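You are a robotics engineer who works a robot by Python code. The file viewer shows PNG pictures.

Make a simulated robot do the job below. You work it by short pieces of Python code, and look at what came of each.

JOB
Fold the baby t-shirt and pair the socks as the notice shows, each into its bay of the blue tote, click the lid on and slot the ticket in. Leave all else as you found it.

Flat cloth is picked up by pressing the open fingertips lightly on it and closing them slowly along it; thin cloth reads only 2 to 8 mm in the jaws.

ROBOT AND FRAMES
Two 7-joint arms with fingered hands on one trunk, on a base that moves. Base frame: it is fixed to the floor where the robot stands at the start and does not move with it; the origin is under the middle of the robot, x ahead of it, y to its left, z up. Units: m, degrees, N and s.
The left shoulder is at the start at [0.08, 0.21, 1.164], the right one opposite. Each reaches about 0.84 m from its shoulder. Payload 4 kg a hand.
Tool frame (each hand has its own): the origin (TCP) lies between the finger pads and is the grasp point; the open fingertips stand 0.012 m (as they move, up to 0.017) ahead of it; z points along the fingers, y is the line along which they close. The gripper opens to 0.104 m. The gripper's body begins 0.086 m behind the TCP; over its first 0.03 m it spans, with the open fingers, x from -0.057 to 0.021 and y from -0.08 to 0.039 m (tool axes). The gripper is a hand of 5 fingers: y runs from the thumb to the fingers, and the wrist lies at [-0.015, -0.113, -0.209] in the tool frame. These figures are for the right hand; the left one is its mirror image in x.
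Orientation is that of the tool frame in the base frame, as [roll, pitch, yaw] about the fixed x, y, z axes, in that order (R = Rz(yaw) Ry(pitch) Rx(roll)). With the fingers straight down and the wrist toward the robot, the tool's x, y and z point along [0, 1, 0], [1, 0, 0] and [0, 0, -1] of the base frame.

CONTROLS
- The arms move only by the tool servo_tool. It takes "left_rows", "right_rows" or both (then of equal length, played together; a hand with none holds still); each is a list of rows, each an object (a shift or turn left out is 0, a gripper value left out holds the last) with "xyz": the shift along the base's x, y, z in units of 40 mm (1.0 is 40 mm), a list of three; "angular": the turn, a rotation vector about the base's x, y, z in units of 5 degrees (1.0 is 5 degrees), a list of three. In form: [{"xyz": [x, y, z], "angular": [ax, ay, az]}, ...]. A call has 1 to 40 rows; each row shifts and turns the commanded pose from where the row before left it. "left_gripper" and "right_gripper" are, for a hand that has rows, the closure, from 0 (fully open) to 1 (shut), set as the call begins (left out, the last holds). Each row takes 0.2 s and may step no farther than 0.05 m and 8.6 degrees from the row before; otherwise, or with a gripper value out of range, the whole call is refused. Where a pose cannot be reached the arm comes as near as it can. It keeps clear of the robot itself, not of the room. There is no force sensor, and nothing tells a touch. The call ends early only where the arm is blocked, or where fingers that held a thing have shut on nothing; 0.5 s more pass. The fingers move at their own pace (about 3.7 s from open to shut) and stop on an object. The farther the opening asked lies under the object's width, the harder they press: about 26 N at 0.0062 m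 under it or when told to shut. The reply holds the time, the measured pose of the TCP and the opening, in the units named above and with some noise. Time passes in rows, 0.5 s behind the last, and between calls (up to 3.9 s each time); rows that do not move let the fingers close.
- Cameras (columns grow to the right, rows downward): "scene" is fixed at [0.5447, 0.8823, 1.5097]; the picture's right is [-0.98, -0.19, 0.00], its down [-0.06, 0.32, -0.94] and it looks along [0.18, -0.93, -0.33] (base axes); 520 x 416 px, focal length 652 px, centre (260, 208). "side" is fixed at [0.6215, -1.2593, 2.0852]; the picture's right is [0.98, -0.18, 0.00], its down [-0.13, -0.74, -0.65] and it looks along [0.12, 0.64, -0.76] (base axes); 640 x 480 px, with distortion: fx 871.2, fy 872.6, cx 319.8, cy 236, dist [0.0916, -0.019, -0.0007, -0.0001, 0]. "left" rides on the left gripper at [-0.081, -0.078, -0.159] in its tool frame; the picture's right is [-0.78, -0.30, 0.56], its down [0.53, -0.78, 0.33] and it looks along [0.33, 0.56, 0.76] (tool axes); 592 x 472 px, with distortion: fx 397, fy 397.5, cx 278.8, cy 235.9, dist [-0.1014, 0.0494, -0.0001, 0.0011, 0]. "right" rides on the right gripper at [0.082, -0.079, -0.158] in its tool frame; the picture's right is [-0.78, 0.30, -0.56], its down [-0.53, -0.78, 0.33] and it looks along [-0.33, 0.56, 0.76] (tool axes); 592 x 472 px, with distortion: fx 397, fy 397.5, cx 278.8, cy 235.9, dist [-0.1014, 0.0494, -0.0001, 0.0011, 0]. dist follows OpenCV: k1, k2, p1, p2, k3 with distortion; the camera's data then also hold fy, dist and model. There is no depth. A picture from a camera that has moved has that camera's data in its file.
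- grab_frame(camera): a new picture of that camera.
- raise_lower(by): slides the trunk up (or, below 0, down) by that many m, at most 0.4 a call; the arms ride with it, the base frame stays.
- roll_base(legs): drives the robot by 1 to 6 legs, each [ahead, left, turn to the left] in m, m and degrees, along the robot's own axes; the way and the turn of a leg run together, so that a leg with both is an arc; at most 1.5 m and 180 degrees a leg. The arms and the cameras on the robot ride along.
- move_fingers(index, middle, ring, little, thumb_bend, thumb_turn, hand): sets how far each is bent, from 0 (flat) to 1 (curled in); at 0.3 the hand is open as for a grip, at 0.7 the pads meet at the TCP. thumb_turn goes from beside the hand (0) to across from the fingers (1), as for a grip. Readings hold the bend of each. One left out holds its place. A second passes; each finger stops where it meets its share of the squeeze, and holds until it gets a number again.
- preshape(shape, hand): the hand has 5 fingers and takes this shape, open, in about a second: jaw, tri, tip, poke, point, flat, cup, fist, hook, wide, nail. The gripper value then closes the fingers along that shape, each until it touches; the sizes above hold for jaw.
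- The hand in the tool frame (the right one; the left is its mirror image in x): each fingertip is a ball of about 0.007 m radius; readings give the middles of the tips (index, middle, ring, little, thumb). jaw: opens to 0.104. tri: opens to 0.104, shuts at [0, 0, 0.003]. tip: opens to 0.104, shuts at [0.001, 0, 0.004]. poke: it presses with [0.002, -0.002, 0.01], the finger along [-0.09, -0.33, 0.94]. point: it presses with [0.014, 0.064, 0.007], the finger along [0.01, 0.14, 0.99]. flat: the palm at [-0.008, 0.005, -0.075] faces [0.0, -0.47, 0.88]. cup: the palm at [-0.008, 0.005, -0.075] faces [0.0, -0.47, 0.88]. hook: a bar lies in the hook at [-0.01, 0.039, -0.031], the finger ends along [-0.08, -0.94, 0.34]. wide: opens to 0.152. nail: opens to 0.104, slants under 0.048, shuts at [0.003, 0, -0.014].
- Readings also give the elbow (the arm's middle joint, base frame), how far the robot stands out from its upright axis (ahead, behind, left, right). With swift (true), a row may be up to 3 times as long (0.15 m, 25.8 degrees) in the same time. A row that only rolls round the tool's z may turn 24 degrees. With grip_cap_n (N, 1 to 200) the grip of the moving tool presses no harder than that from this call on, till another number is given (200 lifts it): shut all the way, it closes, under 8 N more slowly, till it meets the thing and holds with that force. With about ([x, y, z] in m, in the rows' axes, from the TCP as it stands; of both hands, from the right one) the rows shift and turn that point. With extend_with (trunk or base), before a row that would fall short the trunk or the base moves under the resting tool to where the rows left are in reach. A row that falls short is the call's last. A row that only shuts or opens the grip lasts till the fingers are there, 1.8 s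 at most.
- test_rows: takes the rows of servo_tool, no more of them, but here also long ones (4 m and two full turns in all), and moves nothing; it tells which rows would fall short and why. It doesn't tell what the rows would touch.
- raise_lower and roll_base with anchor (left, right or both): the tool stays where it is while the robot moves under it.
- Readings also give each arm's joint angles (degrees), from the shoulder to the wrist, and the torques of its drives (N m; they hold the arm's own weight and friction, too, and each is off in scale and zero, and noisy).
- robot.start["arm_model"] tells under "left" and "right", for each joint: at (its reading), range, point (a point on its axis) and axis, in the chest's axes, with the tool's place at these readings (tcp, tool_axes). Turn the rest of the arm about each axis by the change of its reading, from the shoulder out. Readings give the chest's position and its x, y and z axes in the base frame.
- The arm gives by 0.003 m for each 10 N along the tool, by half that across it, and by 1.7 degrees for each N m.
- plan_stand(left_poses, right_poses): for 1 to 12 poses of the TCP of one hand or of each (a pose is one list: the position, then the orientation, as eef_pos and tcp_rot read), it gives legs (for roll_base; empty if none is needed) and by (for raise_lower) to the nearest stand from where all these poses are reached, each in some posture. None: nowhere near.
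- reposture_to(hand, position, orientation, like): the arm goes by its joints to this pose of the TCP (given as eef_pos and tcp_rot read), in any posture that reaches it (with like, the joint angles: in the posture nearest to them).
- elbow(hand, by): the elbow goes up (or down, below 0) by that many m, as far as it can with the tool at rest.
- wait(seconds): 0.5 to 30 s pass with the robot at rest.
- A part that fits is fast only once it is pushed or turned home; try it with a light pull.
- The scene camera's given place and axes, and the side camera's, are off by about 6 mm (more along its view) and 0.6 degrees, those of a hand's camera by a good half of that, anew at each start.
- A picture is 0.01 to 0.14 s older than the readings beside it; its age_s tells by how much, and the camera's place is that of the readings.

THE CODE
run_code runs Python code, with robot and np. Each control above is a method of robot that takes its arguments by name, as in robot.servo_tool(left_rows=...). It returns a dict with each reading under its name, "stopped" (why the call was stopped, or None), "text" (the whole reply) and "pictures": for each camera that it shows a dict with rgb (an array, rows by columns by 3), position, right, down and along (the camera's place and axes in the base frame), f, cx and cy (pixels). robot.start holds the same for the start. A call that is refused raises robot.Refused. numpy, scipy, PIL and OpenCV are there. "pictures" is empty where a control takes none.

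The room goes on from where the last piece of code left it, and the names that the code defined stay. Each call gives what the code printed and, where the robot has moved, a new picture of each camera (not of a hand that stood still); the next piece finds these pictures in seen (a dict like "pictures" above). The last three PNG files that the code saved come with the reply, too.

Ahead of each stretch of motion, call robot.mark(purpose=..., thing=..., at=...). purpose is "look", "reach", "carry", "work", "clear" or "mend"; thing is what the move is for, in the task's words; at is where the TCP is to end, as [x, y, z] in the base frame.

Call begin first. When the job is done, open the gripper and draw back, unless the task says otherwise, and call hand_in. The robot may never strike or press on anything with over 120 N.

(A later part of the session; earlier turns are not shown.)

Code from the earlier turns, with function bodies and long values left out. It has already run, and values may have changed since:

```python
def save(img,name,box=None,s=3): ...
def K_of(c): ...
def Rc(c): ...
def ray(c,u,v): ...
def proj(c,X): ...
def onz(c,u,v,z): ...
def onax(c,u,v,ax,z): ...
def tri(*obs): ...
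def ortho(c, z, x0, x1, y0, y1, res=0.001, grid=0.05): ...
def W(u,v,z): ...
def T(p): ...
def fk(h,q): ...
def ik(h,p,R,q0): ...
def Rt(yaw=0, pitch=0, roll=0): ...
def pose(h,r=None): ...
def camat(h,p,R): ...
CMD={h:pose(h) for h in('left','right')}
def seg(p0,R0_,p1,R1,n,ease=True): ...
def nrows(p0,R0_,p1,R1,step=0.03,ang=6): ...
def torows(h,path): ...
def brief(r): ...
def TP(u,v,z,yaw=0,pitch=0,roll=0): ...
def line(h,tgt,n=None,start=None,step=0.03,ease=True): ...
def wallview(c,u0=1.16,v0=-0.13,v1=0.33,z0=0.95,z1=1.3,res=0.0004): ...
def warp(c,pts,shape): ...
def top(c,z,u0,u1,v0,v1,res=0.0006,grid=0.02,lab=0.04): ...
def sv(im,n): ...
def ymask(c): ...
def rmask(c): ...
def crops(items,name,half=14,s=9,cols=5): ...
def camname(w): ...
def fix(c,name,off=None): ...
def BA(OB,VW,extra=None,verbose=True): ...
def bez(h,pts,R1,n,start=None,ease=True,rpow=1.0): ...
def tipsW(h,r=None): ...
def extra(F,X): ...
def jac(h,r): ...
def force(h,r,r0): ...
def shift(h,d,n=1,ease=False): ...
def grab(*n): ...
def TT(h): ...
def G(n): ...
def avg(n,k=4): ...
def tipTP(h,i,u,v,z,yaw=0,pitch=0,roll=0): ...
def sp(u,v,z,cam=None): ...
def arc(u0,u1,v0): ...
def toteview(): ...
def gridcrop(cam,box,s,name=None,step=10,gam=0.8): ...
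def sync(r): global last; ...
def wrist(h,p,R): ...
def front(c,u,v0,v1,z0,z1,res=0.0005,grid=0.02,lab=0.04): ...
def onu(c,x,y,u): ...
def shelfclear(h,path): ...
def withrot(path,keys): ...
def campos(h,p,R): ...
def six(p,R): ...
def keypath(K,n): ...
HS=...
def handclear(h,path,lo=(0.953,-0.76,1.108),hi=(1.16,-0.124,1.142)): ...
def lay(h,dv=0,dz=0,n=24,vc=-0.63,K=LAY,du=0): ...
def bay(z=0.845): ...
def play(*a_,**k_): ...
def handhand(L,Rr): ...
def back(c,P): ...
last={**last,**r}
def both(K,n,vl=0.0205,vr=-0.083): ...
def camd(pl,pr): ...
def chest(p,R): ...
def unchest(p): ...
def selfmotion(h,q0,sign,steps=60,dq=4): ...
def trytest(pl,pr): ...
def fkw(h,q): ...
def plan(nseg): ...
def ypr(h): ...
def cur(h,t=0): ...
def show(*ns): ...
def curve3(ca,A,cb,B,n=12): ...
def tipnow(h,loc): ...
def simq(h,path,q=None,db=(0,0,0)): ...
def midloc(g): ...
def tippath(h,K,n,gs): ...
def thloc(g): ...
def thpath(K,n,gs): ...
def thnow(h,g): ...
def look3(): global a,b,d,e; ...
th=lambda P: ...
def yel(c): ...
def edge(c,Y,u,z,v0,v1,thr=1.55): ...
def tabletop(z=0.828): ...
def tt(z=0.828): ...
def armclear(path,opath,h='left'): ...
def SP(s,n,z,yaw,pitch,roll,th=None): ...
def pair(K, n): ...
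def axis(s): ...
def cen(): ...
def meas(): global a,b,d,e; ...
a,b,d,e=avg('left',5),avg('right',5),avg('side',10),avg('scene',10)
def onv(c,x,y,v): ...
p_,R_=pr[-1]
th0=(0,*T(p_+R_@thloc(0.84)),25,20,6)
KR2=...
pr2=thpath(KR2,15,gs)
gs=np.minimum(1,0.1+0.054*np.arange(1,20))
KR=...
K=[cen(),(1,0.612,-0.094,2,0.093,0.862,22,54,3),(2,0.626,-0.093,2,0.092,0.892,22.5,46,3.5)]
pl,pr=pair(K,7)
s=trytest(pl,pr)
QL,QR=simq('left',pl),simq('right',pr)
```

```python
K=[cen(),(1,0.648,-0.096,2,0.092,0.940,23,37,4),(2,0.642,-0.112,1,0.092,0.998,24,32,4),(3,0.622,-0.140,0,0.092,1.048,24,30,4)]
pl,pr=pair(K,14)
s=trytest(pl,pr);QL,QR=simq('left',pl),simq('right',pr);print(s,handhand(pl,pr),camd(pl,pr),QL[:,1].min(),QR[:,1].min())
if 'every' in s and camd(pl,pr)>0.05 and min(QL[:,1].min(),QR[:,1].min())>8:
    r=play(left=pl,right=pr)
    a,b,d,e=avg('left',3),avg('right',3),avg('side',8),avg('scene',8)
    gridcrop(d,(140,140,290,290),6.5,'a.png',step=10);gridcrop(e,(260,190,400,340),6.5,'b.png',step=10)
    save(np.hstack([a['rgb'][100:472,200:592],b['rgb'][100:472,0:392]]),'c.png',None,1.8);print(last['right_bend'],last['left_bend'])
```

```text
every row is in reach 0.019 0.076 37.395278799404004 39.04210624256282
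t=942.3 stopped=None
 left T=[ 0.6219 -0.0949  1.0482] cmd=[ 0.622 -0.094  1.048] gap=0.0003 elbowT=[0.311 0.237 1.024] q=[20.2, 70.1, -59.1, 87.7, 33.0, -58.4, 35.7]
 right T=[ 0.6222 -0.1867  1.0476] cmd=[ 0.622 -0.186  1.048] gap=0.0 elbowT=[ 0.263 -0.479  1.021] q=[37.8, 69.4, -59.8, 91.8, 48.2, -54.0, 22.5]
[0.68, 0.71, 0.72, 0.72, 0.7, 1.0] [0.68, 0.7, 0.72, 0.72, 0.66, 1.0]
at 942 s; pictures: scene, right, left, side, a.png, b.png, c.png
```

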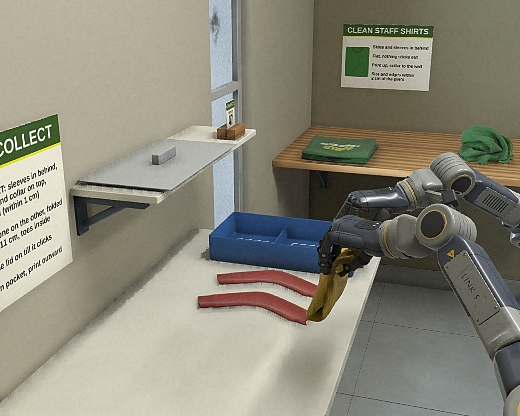

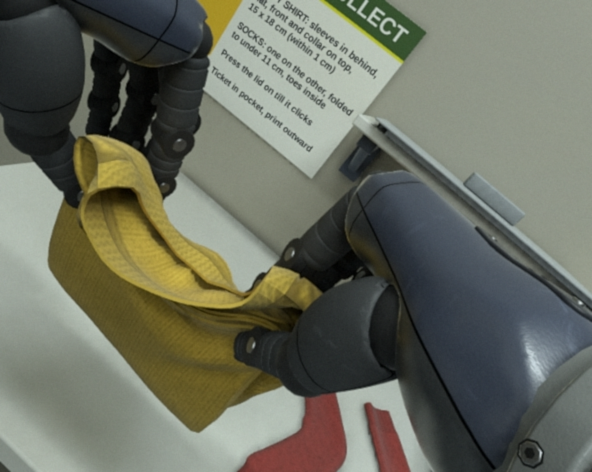

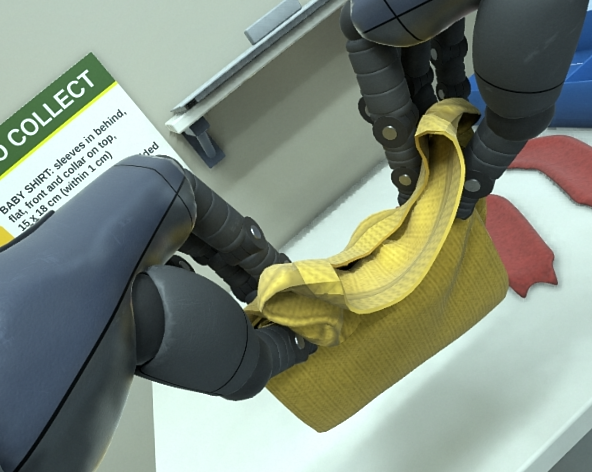

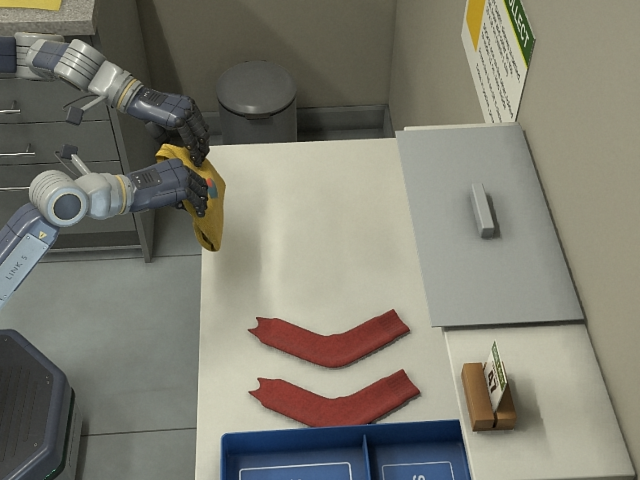

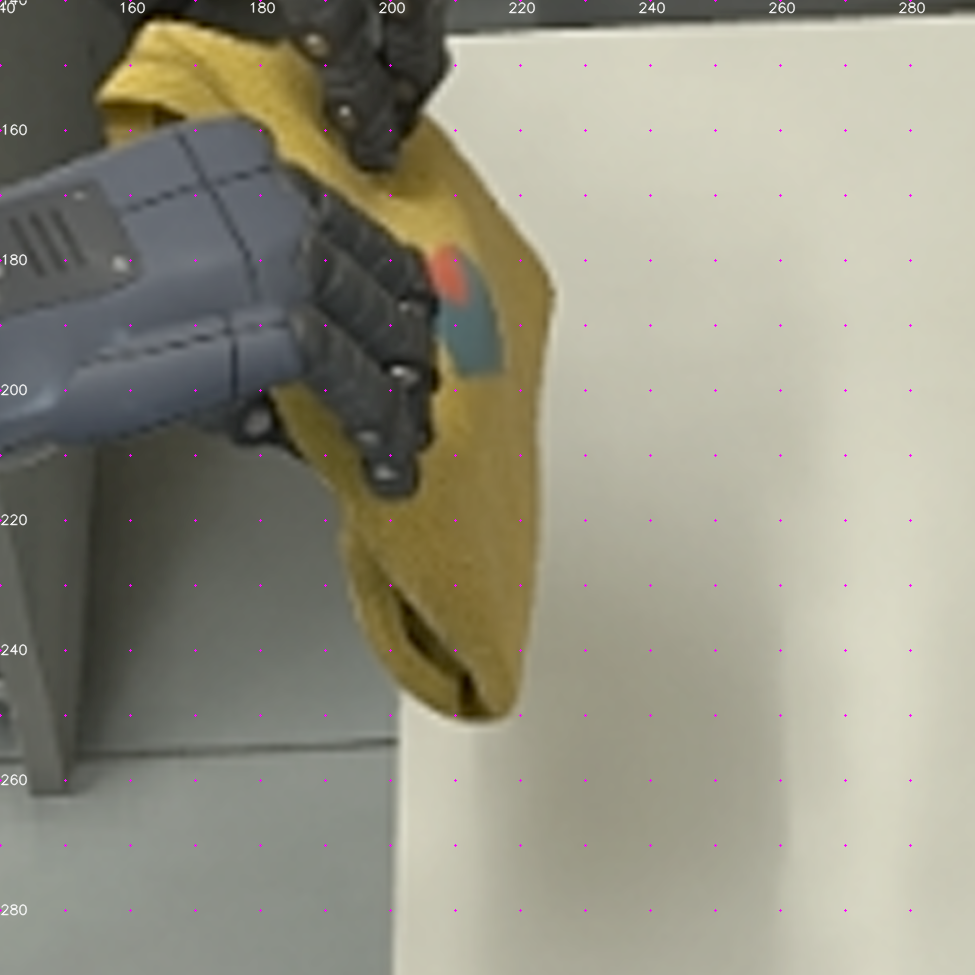

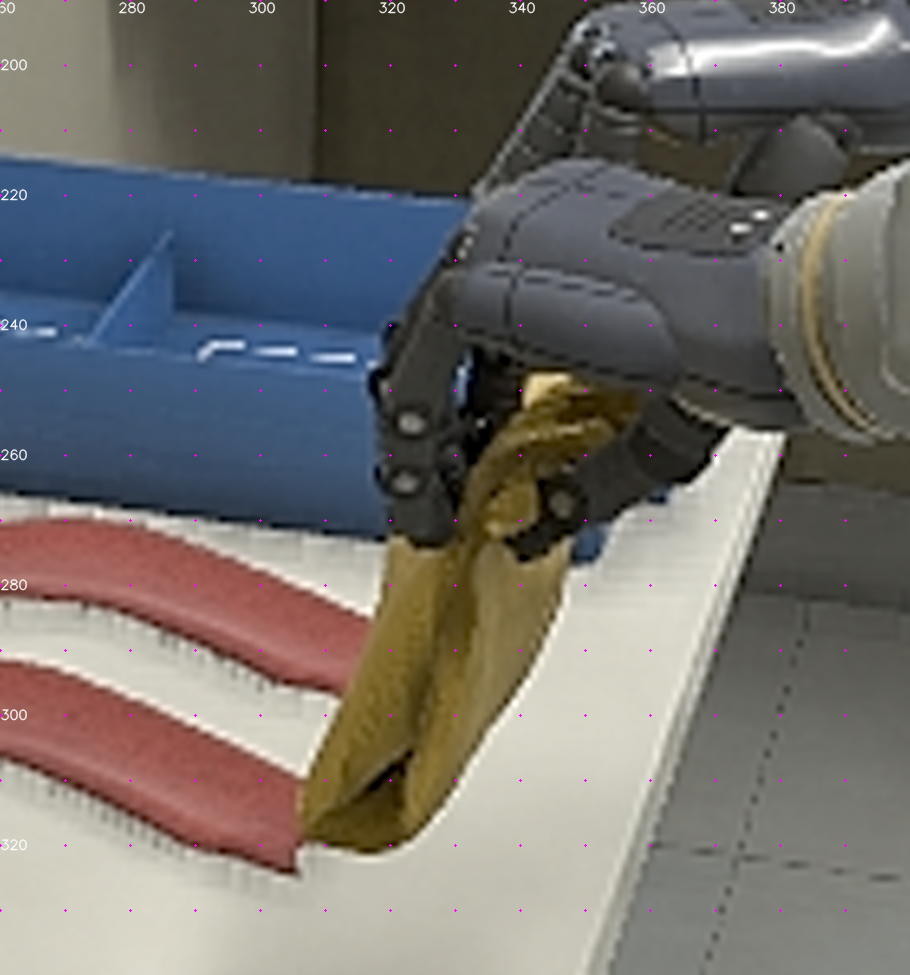

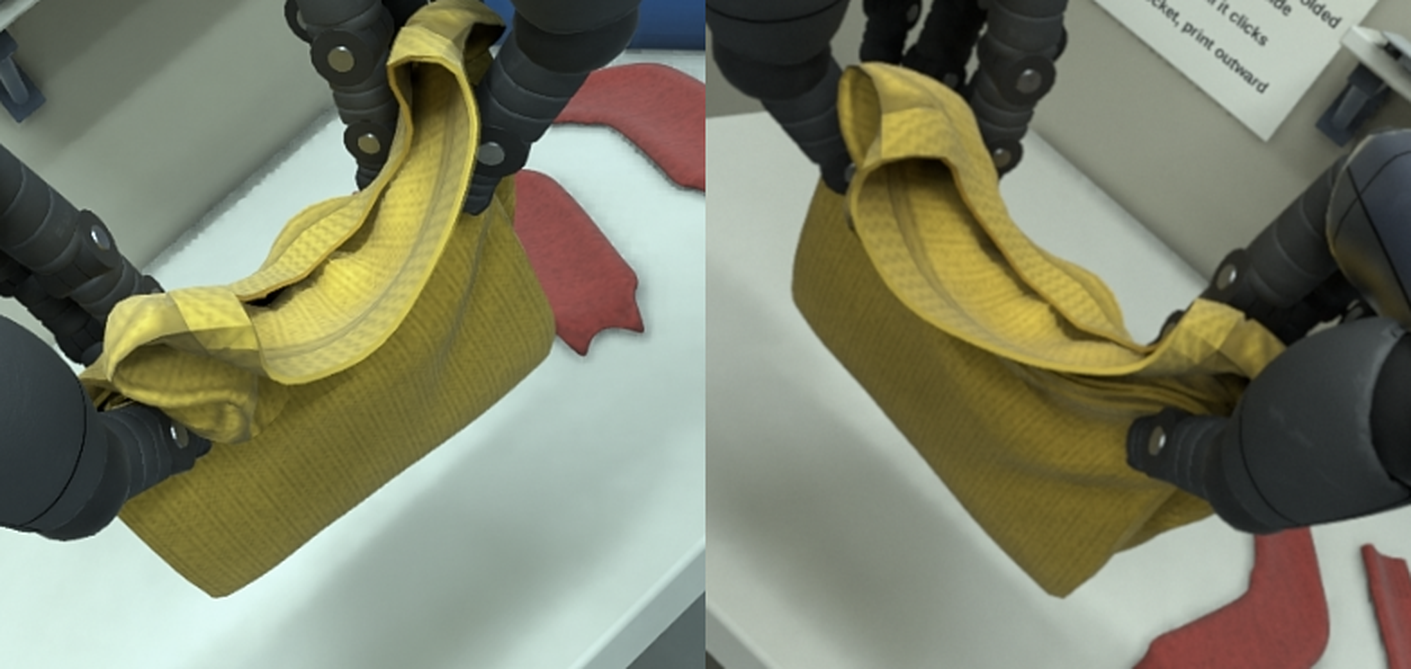

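```python
for n,obs in dict(foldL=((a,321,432),(b,48,262)),foldR=((a,507,290),(b,197,432)),foldL2=((d,225,185),(e,306,317))).items():
    X,res=tri(*obs);print(n,T(X).round(4),np.round(res,4))
sync(robot.roll_base(legs=[[0.162,-0.488,0]]))
print(np.round(cen(),3))
a,b,d,e=avg('left',3),avg('right',3),avg('side',8),avg('scene',8)
save(np.hstack([a['rgb'],b['rgb']]),'c.png',None,1.3)
sv(np.hstack([top(a,0.89,0.60,1.06,-0.78,-0.48,res=0.0005),top(b,0.89,0.60,1.06,-0.78,-0.48,res=0.0005)]),'a.png')
gridcrop(e,(200,130,400,290),5,'b.png',step=10)
```

```text
foldL [ 0.6331 -0.0625  0.9597] [0.0002 0.0002]
foldR [ 0.6275 -0.2044  0.9467] [0.0006 0.0006]
foldL2 [ 0.6658 -0.0669  0.953 ] [0.0002 0.0002]
t=945.6 stopped=None
 left T=[ 0.7818 -0.5857  1.0486] cmd=[ 0.7818 -0.5857  1.0486] gap=0.0003 elbowT=[ 0.472 -0.256  1.024] q=[20.2, 70.1, -59.1, 87.8, 33.0, -58.4, 35.7]
 right T=[ 0.7817 -0.6775  1.0483] cmd=[ 0.7817 -0.6775  1.0483] gap=0.0 elbowT=[ 0.425 -0.972  1.021] q=[37.9, 69.4, -59.8, 91.9, 48.2, -54.0, 22.5]
base [ 0.1358 -0.5774  0.    ] -6.2 [-0.511, 0.329]
[ 0.     0.782 -0.632 -0.107  0.092  1.048 24.1   30.15   4.   ]
at 946 s; pictures: scene, right, left, side, c.png, a.png, b.png
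```

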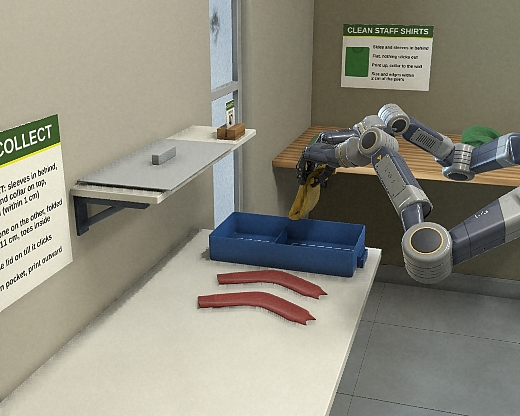

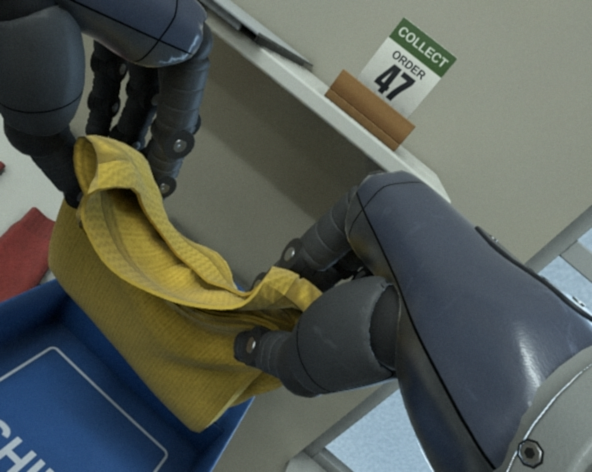

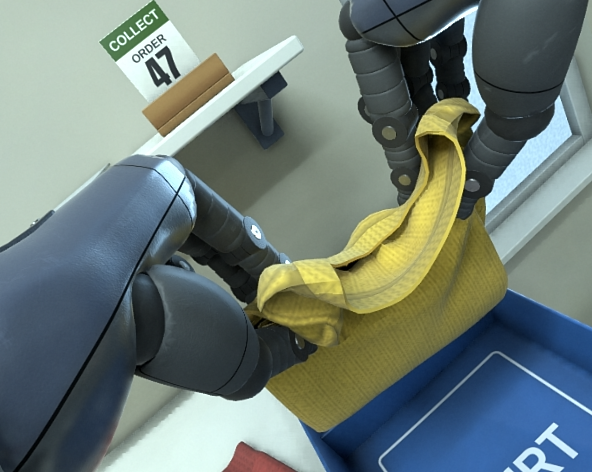

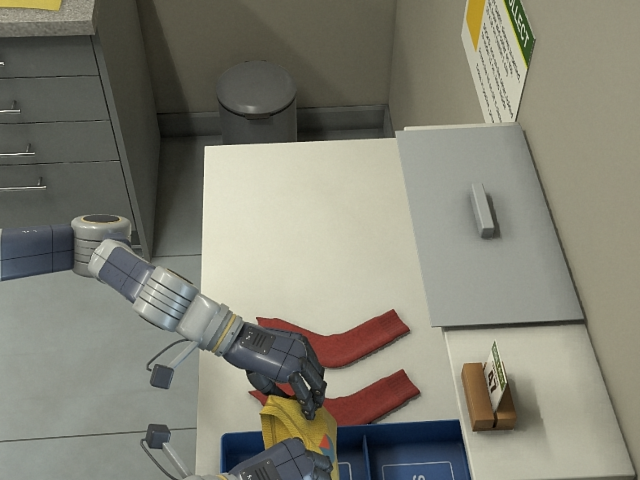

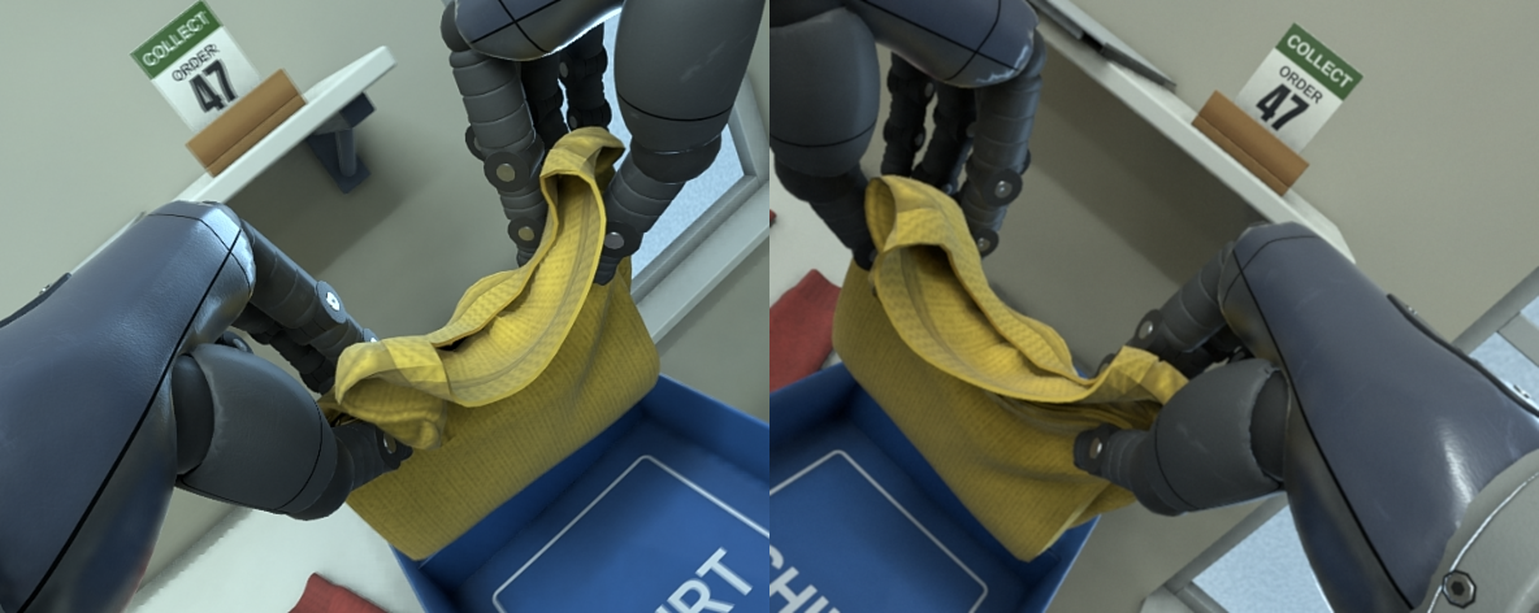

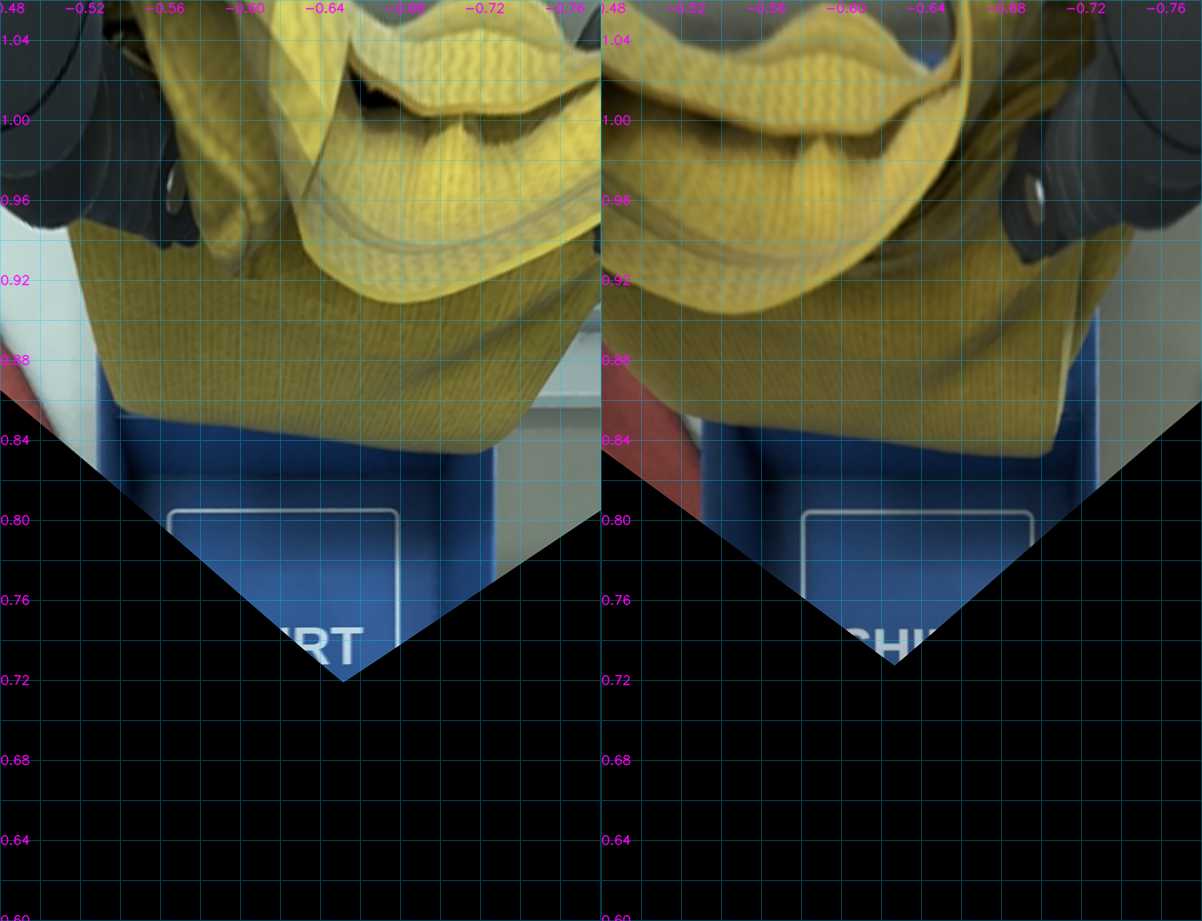

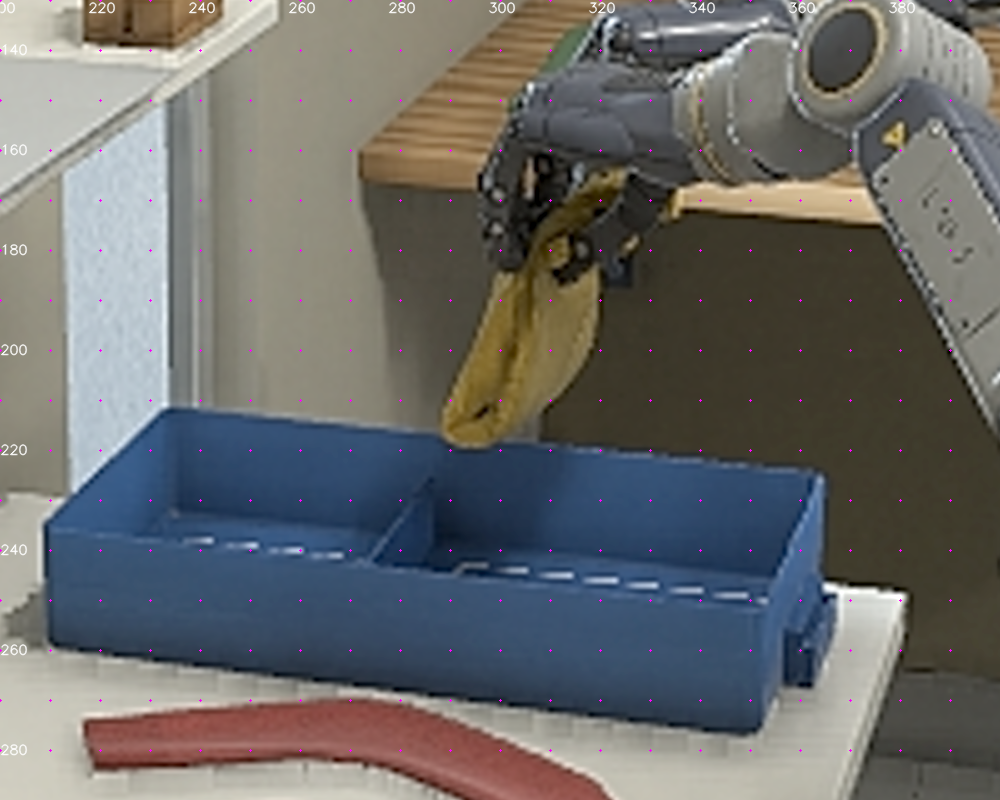

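```python
P8=dict(left=avg('left',6),right=avg('right',6),side=avg('side',6))
TB=[((0.657,-0.533,0.82),(1.035,-0.529,0.890)),((0.657,-0.729,0.82),(1.035,-0.725,0.890)),((0.657,-0.729,0.82),(0.661,-0.529,0.890)),((1.031,-0.729,0.82),(1.035,-0.529,0.890)),((0.874,-0.729,0.82),(0.878,-0.529,0.865))]
def hs(g):
    y=0.059-0.052*g;o=list(HS[:8])
    o+=[((0,-0.04-0.008*(1-g),-0.07),0.022),((0,-(y+0.018),-0.025),0.012),((0,-y,0.002),0.008),((0.006,y,0.004),0.007),((-0.011,y,0.004),0.007),((-0.028,y,0),0.007),((-0.043,y-0.005,-0.013-0.006*(1-g)),0.007),((-0.046,y+0.014,-0.028),0.009),((-0.029,y+0.016,-0.018),0.009),((-0.011,y+0.016,-0.014),0.009)]
    return o
def toteclear(h,path,g=1,verbose=False):
    o=(1,None)
    for i,(p,R) in enumerate(path):
        gi=g[i] if hasattr(g,'__len__') else g
        for c,rr in hs(gi):
            w=T(p+R@(np.array(c)*([-1,1,1] if h=='left' else 1)))
            for k,(lo,hi) in enumerate(TB):
                x=np.linalg.norm(w-np.clip(w,lo,hi))-rr
                if x<o[0]:o=(round(x,4),i,k,tuple(np.round(c,3)))
    return o if verbose else o[0]
KL=[cur('left'),(4,0.800,-0.583,0.985,-24,30,-4),(8,0.811,-0.583,0.932,-24,31,-4),(12,0.795,-0.583,0.902,-25,31,-4),(16,0.772,-0.584,0.874,-26,28,-3),(20,0.758,-0.584,0.853,-27,22,-3)]
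KR=[cur('right'),(4,0.798,-0.675,0.993,24,30,4),(8,0.807,-0.675,0.941,24,31,4),(12,0.788,-0.675,0.908,25,31,4),(16,0.763,-0.674,0.877,26,28,3),(20,0.748,-0.674,0.853,27,22,3)]
pl=keypath(KL,20);pr=keypath(KR,20)
s=trytest(pl,pr);QL,QR=simq('left',pl),simq('right',pr);print(s,handhand(pl,pr),camd(pl,pr),QL[:,1].min(),QR[:,1].min(),toteclear('left',pl,1,True),toteclear('right',pr,1,True))
def lookbay(z=0.845):
    global a,b,d,e
    a,b,d,e=avg('left',3),avg('right',3),avg('side',8),avg('scene',8)
    sv(np.hstack([top(a,z,0.63,0.90,-0.745,-0.515,res=0.00033),top(b,z,0.63,0.90,-0.745,-0.515,res=0.00033)]),'a.png')
    save(np.hstack([a['rgb'],b['rgb']]),'c.png',None,1.3)
    sv(np.hstack([gridcrop(d,(215,390,385,480),5),gridcrop(e,(270,180,380,270),5)]),'b.png')
if 'every' in s and camd(pl,pr)>0.05 and min(QL[:,1].min(),QR[:,1].min())>8:
    robot.mark(purpose="carry",thing="baby t-shirt",at=pr[-1][0].tolist())
    r=play(left=pl[:14],right=pr[:14]);lookbay(0.835)
```

```text
every row is in reach 0.019 0.076 49.3951566568168 48.06925864721086 (np.float64(0.0017), 19, 0, (np.float64(0.0), np.float64(-0.04), np.float64(-0.07))) (np.float64(0.0017), 19, 1, (np.float64(0.0), np.float64(-0.04), np.float64(-0.07)))
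t=949.2 stopped=None
 left T=[ 0.7831 -0.5848  0.8869] cmd=[ 0.7833 -0.5835  0.8874] gap=0.0003 elbowT=[ 0.414 -0.259  0.937] q=[24.2, 49.9, -67.8, 82.7, 18.5, -39.4, 33.4]
 right T=[ 0.776  -0.6752  0.8914] cmd=[ 0.7751 -0.6745  0.8919] gap=0.0 elbowT=[ 0.366 -0.952  0.933] q=[42.8, 48.9, -70.8, 88.6, 37.2, -36.8, 14.3]
at 949 s; pictures: scene, right, left, side, a.png, c.png, b.png
```

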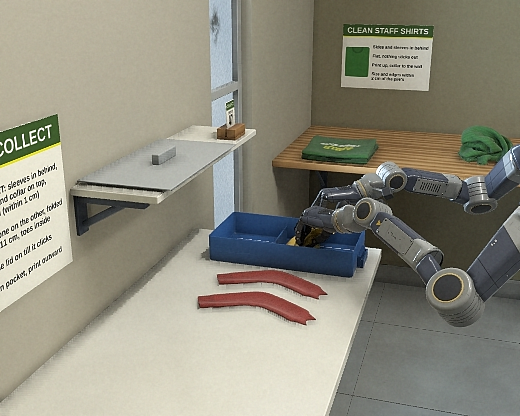

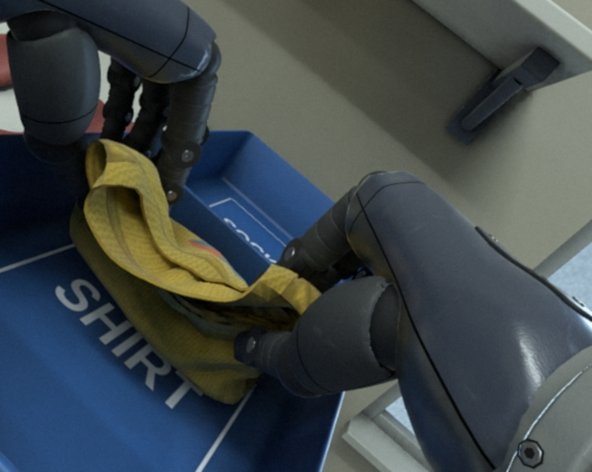

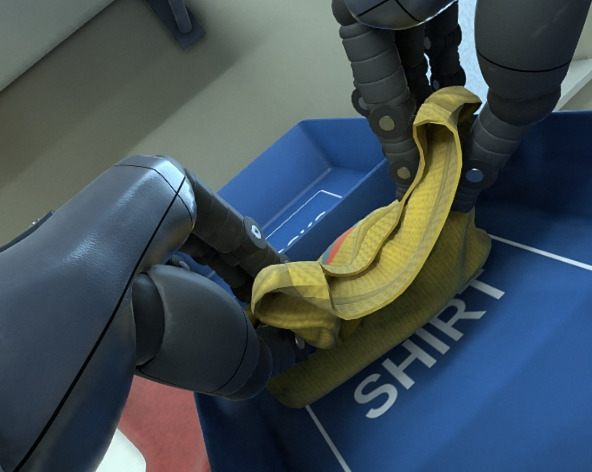

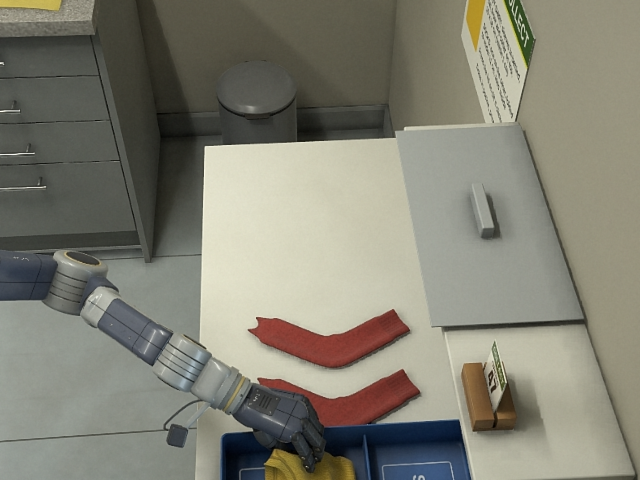

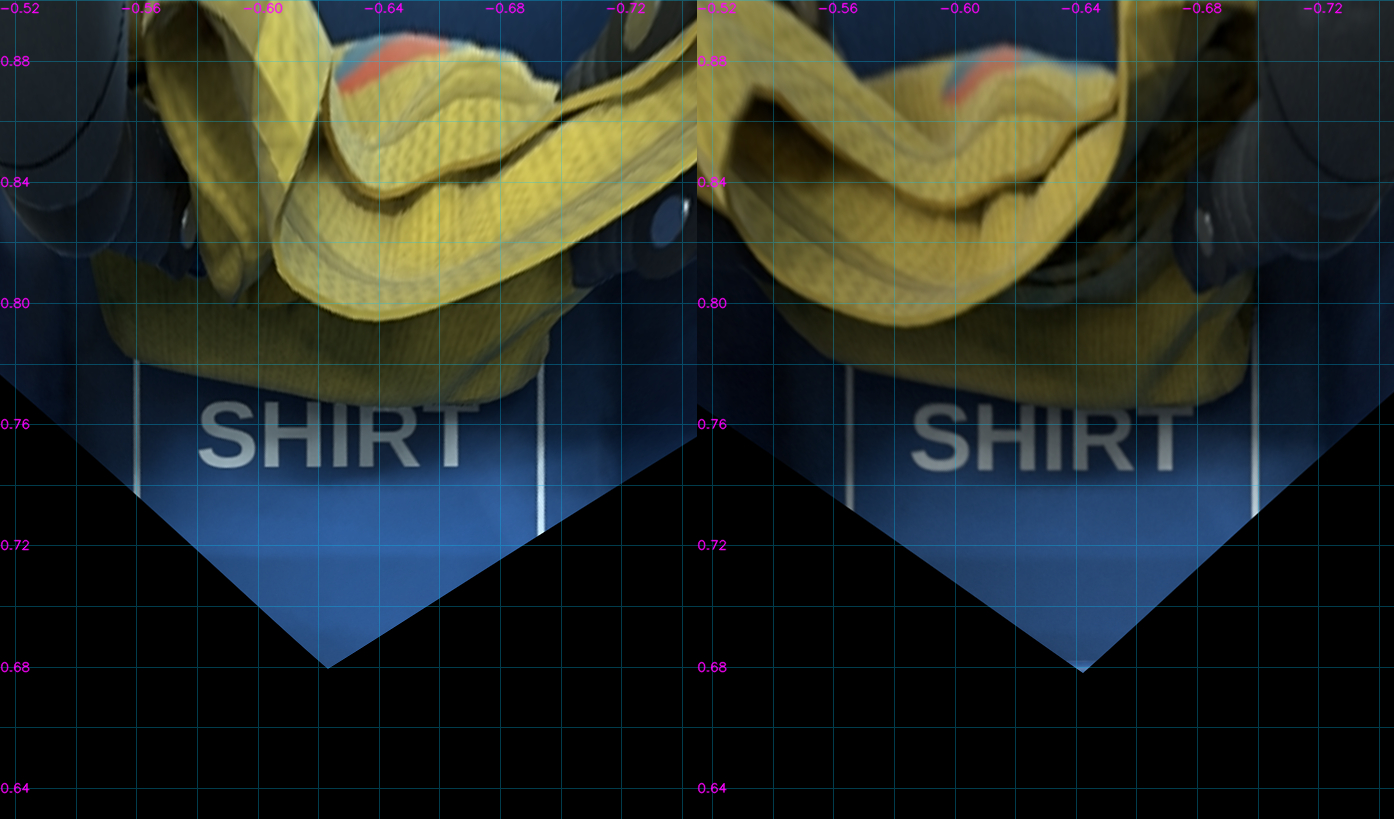

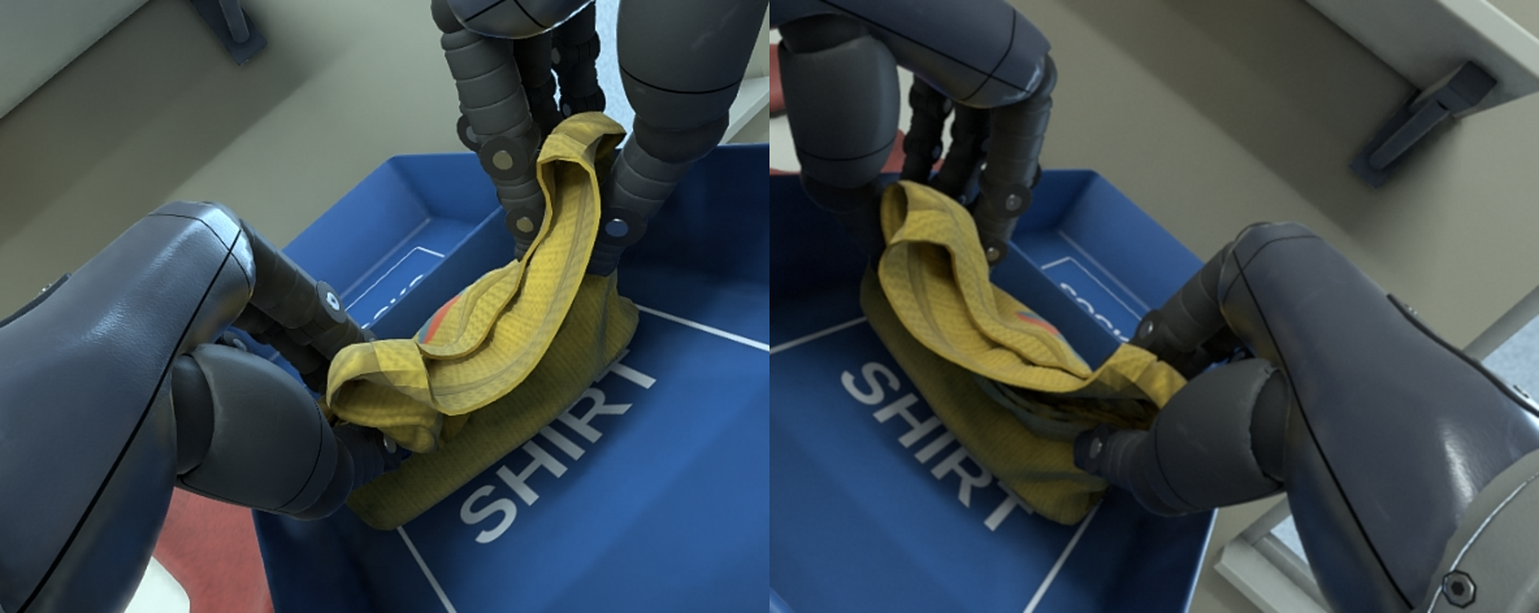

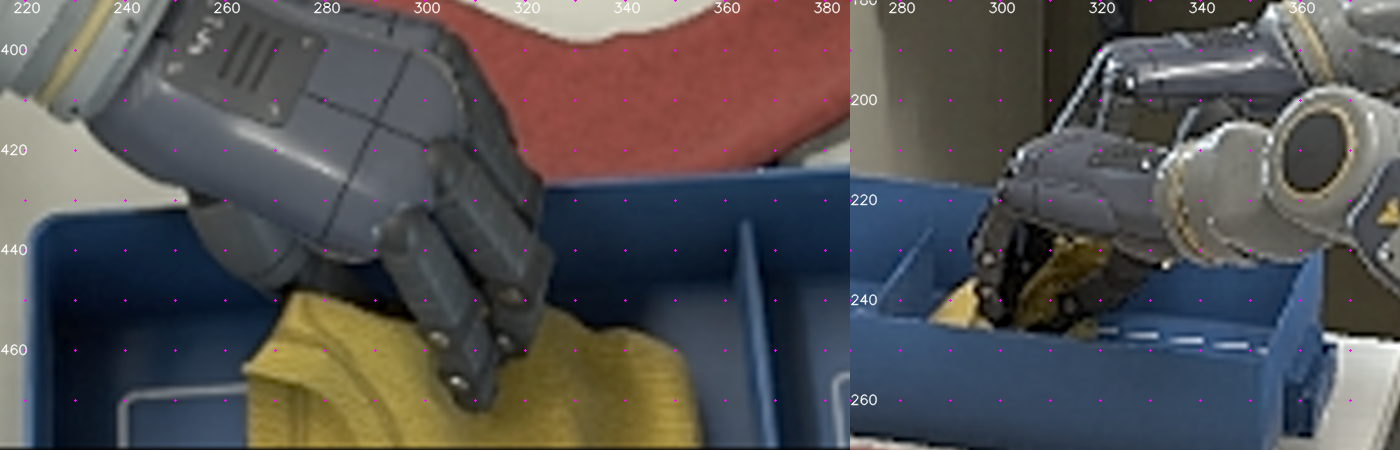

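```python
print(T(onz(d,353,464,0.84)).round(3),T(onz(d,363.5,435,0.865)).round(3))
KL=[cur('left'),(4,0.765,-0.584,0.868,-25,24,-3),(8,0.749,-0.584,0.850,-25,17,-3)]
KR=[cur('right'),(4,0.756,-0.674,0.870,25,24,3),(8,0.739,-0.674,0.850,25,17,3)]
pl=keypath(KL,8);pr=keypath(KR,8)
s=trytest(pl,pr);print(s,handhand(pl,pr),camd(pl,pr),toteclear('left',pl,1,True),toteclear('right',pr,1,True))
ref=dict(last)
if 'every' in s and camd(pl,pr)>0.05 and toteclear('left',pl)>0.002 and toteclear('right',pr)>0.002:
    r=play(left=pl,right=pr);lookbay(0.845)
    for h in('left','right'):print(h,force(h,r,ref).round(1))
```

```text
[ 0.855 -0.568  0.84 ] [ 0.874 -0.534  0.865]
every row is in reach 0.001 0.058 (np.float64(0.0026), 1, 0, (np.float64(-0.043), np.float64(0.002), np.float64(-0.013))) (np.float64(0.0026), 1, 1, (np.float64(-0.043), np.float64(0.002), np.float64(-0.013)))
t=951.3 stopped=None
 left T=[ 0.7494 -0.5855  0.8502] cmd=[ 0.749 -0.584  0.85 ] gap=0.0 elbowT=[ 0.424 -0.26   0.949] q=[22.8, 52.5, -70.6, 83.0, 26.2, -51.2, 32.1]
 right T=[ 0.7399 -0.6744  0.8504] cmd=[ 0.739 -0.674  0.85 ] gap=0.0 elbowT=[ 0.372 -0.956  0.941] q=[42.3, 50.5, -74.1, 90.1, 38.2, -49.1, 17.1]
left [ 0.7 -1.2  2. ]
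right [1.1 1.5 2.7]
at 953 s; pictures: scene, right, left, side, a.png, c.png, b.png
```

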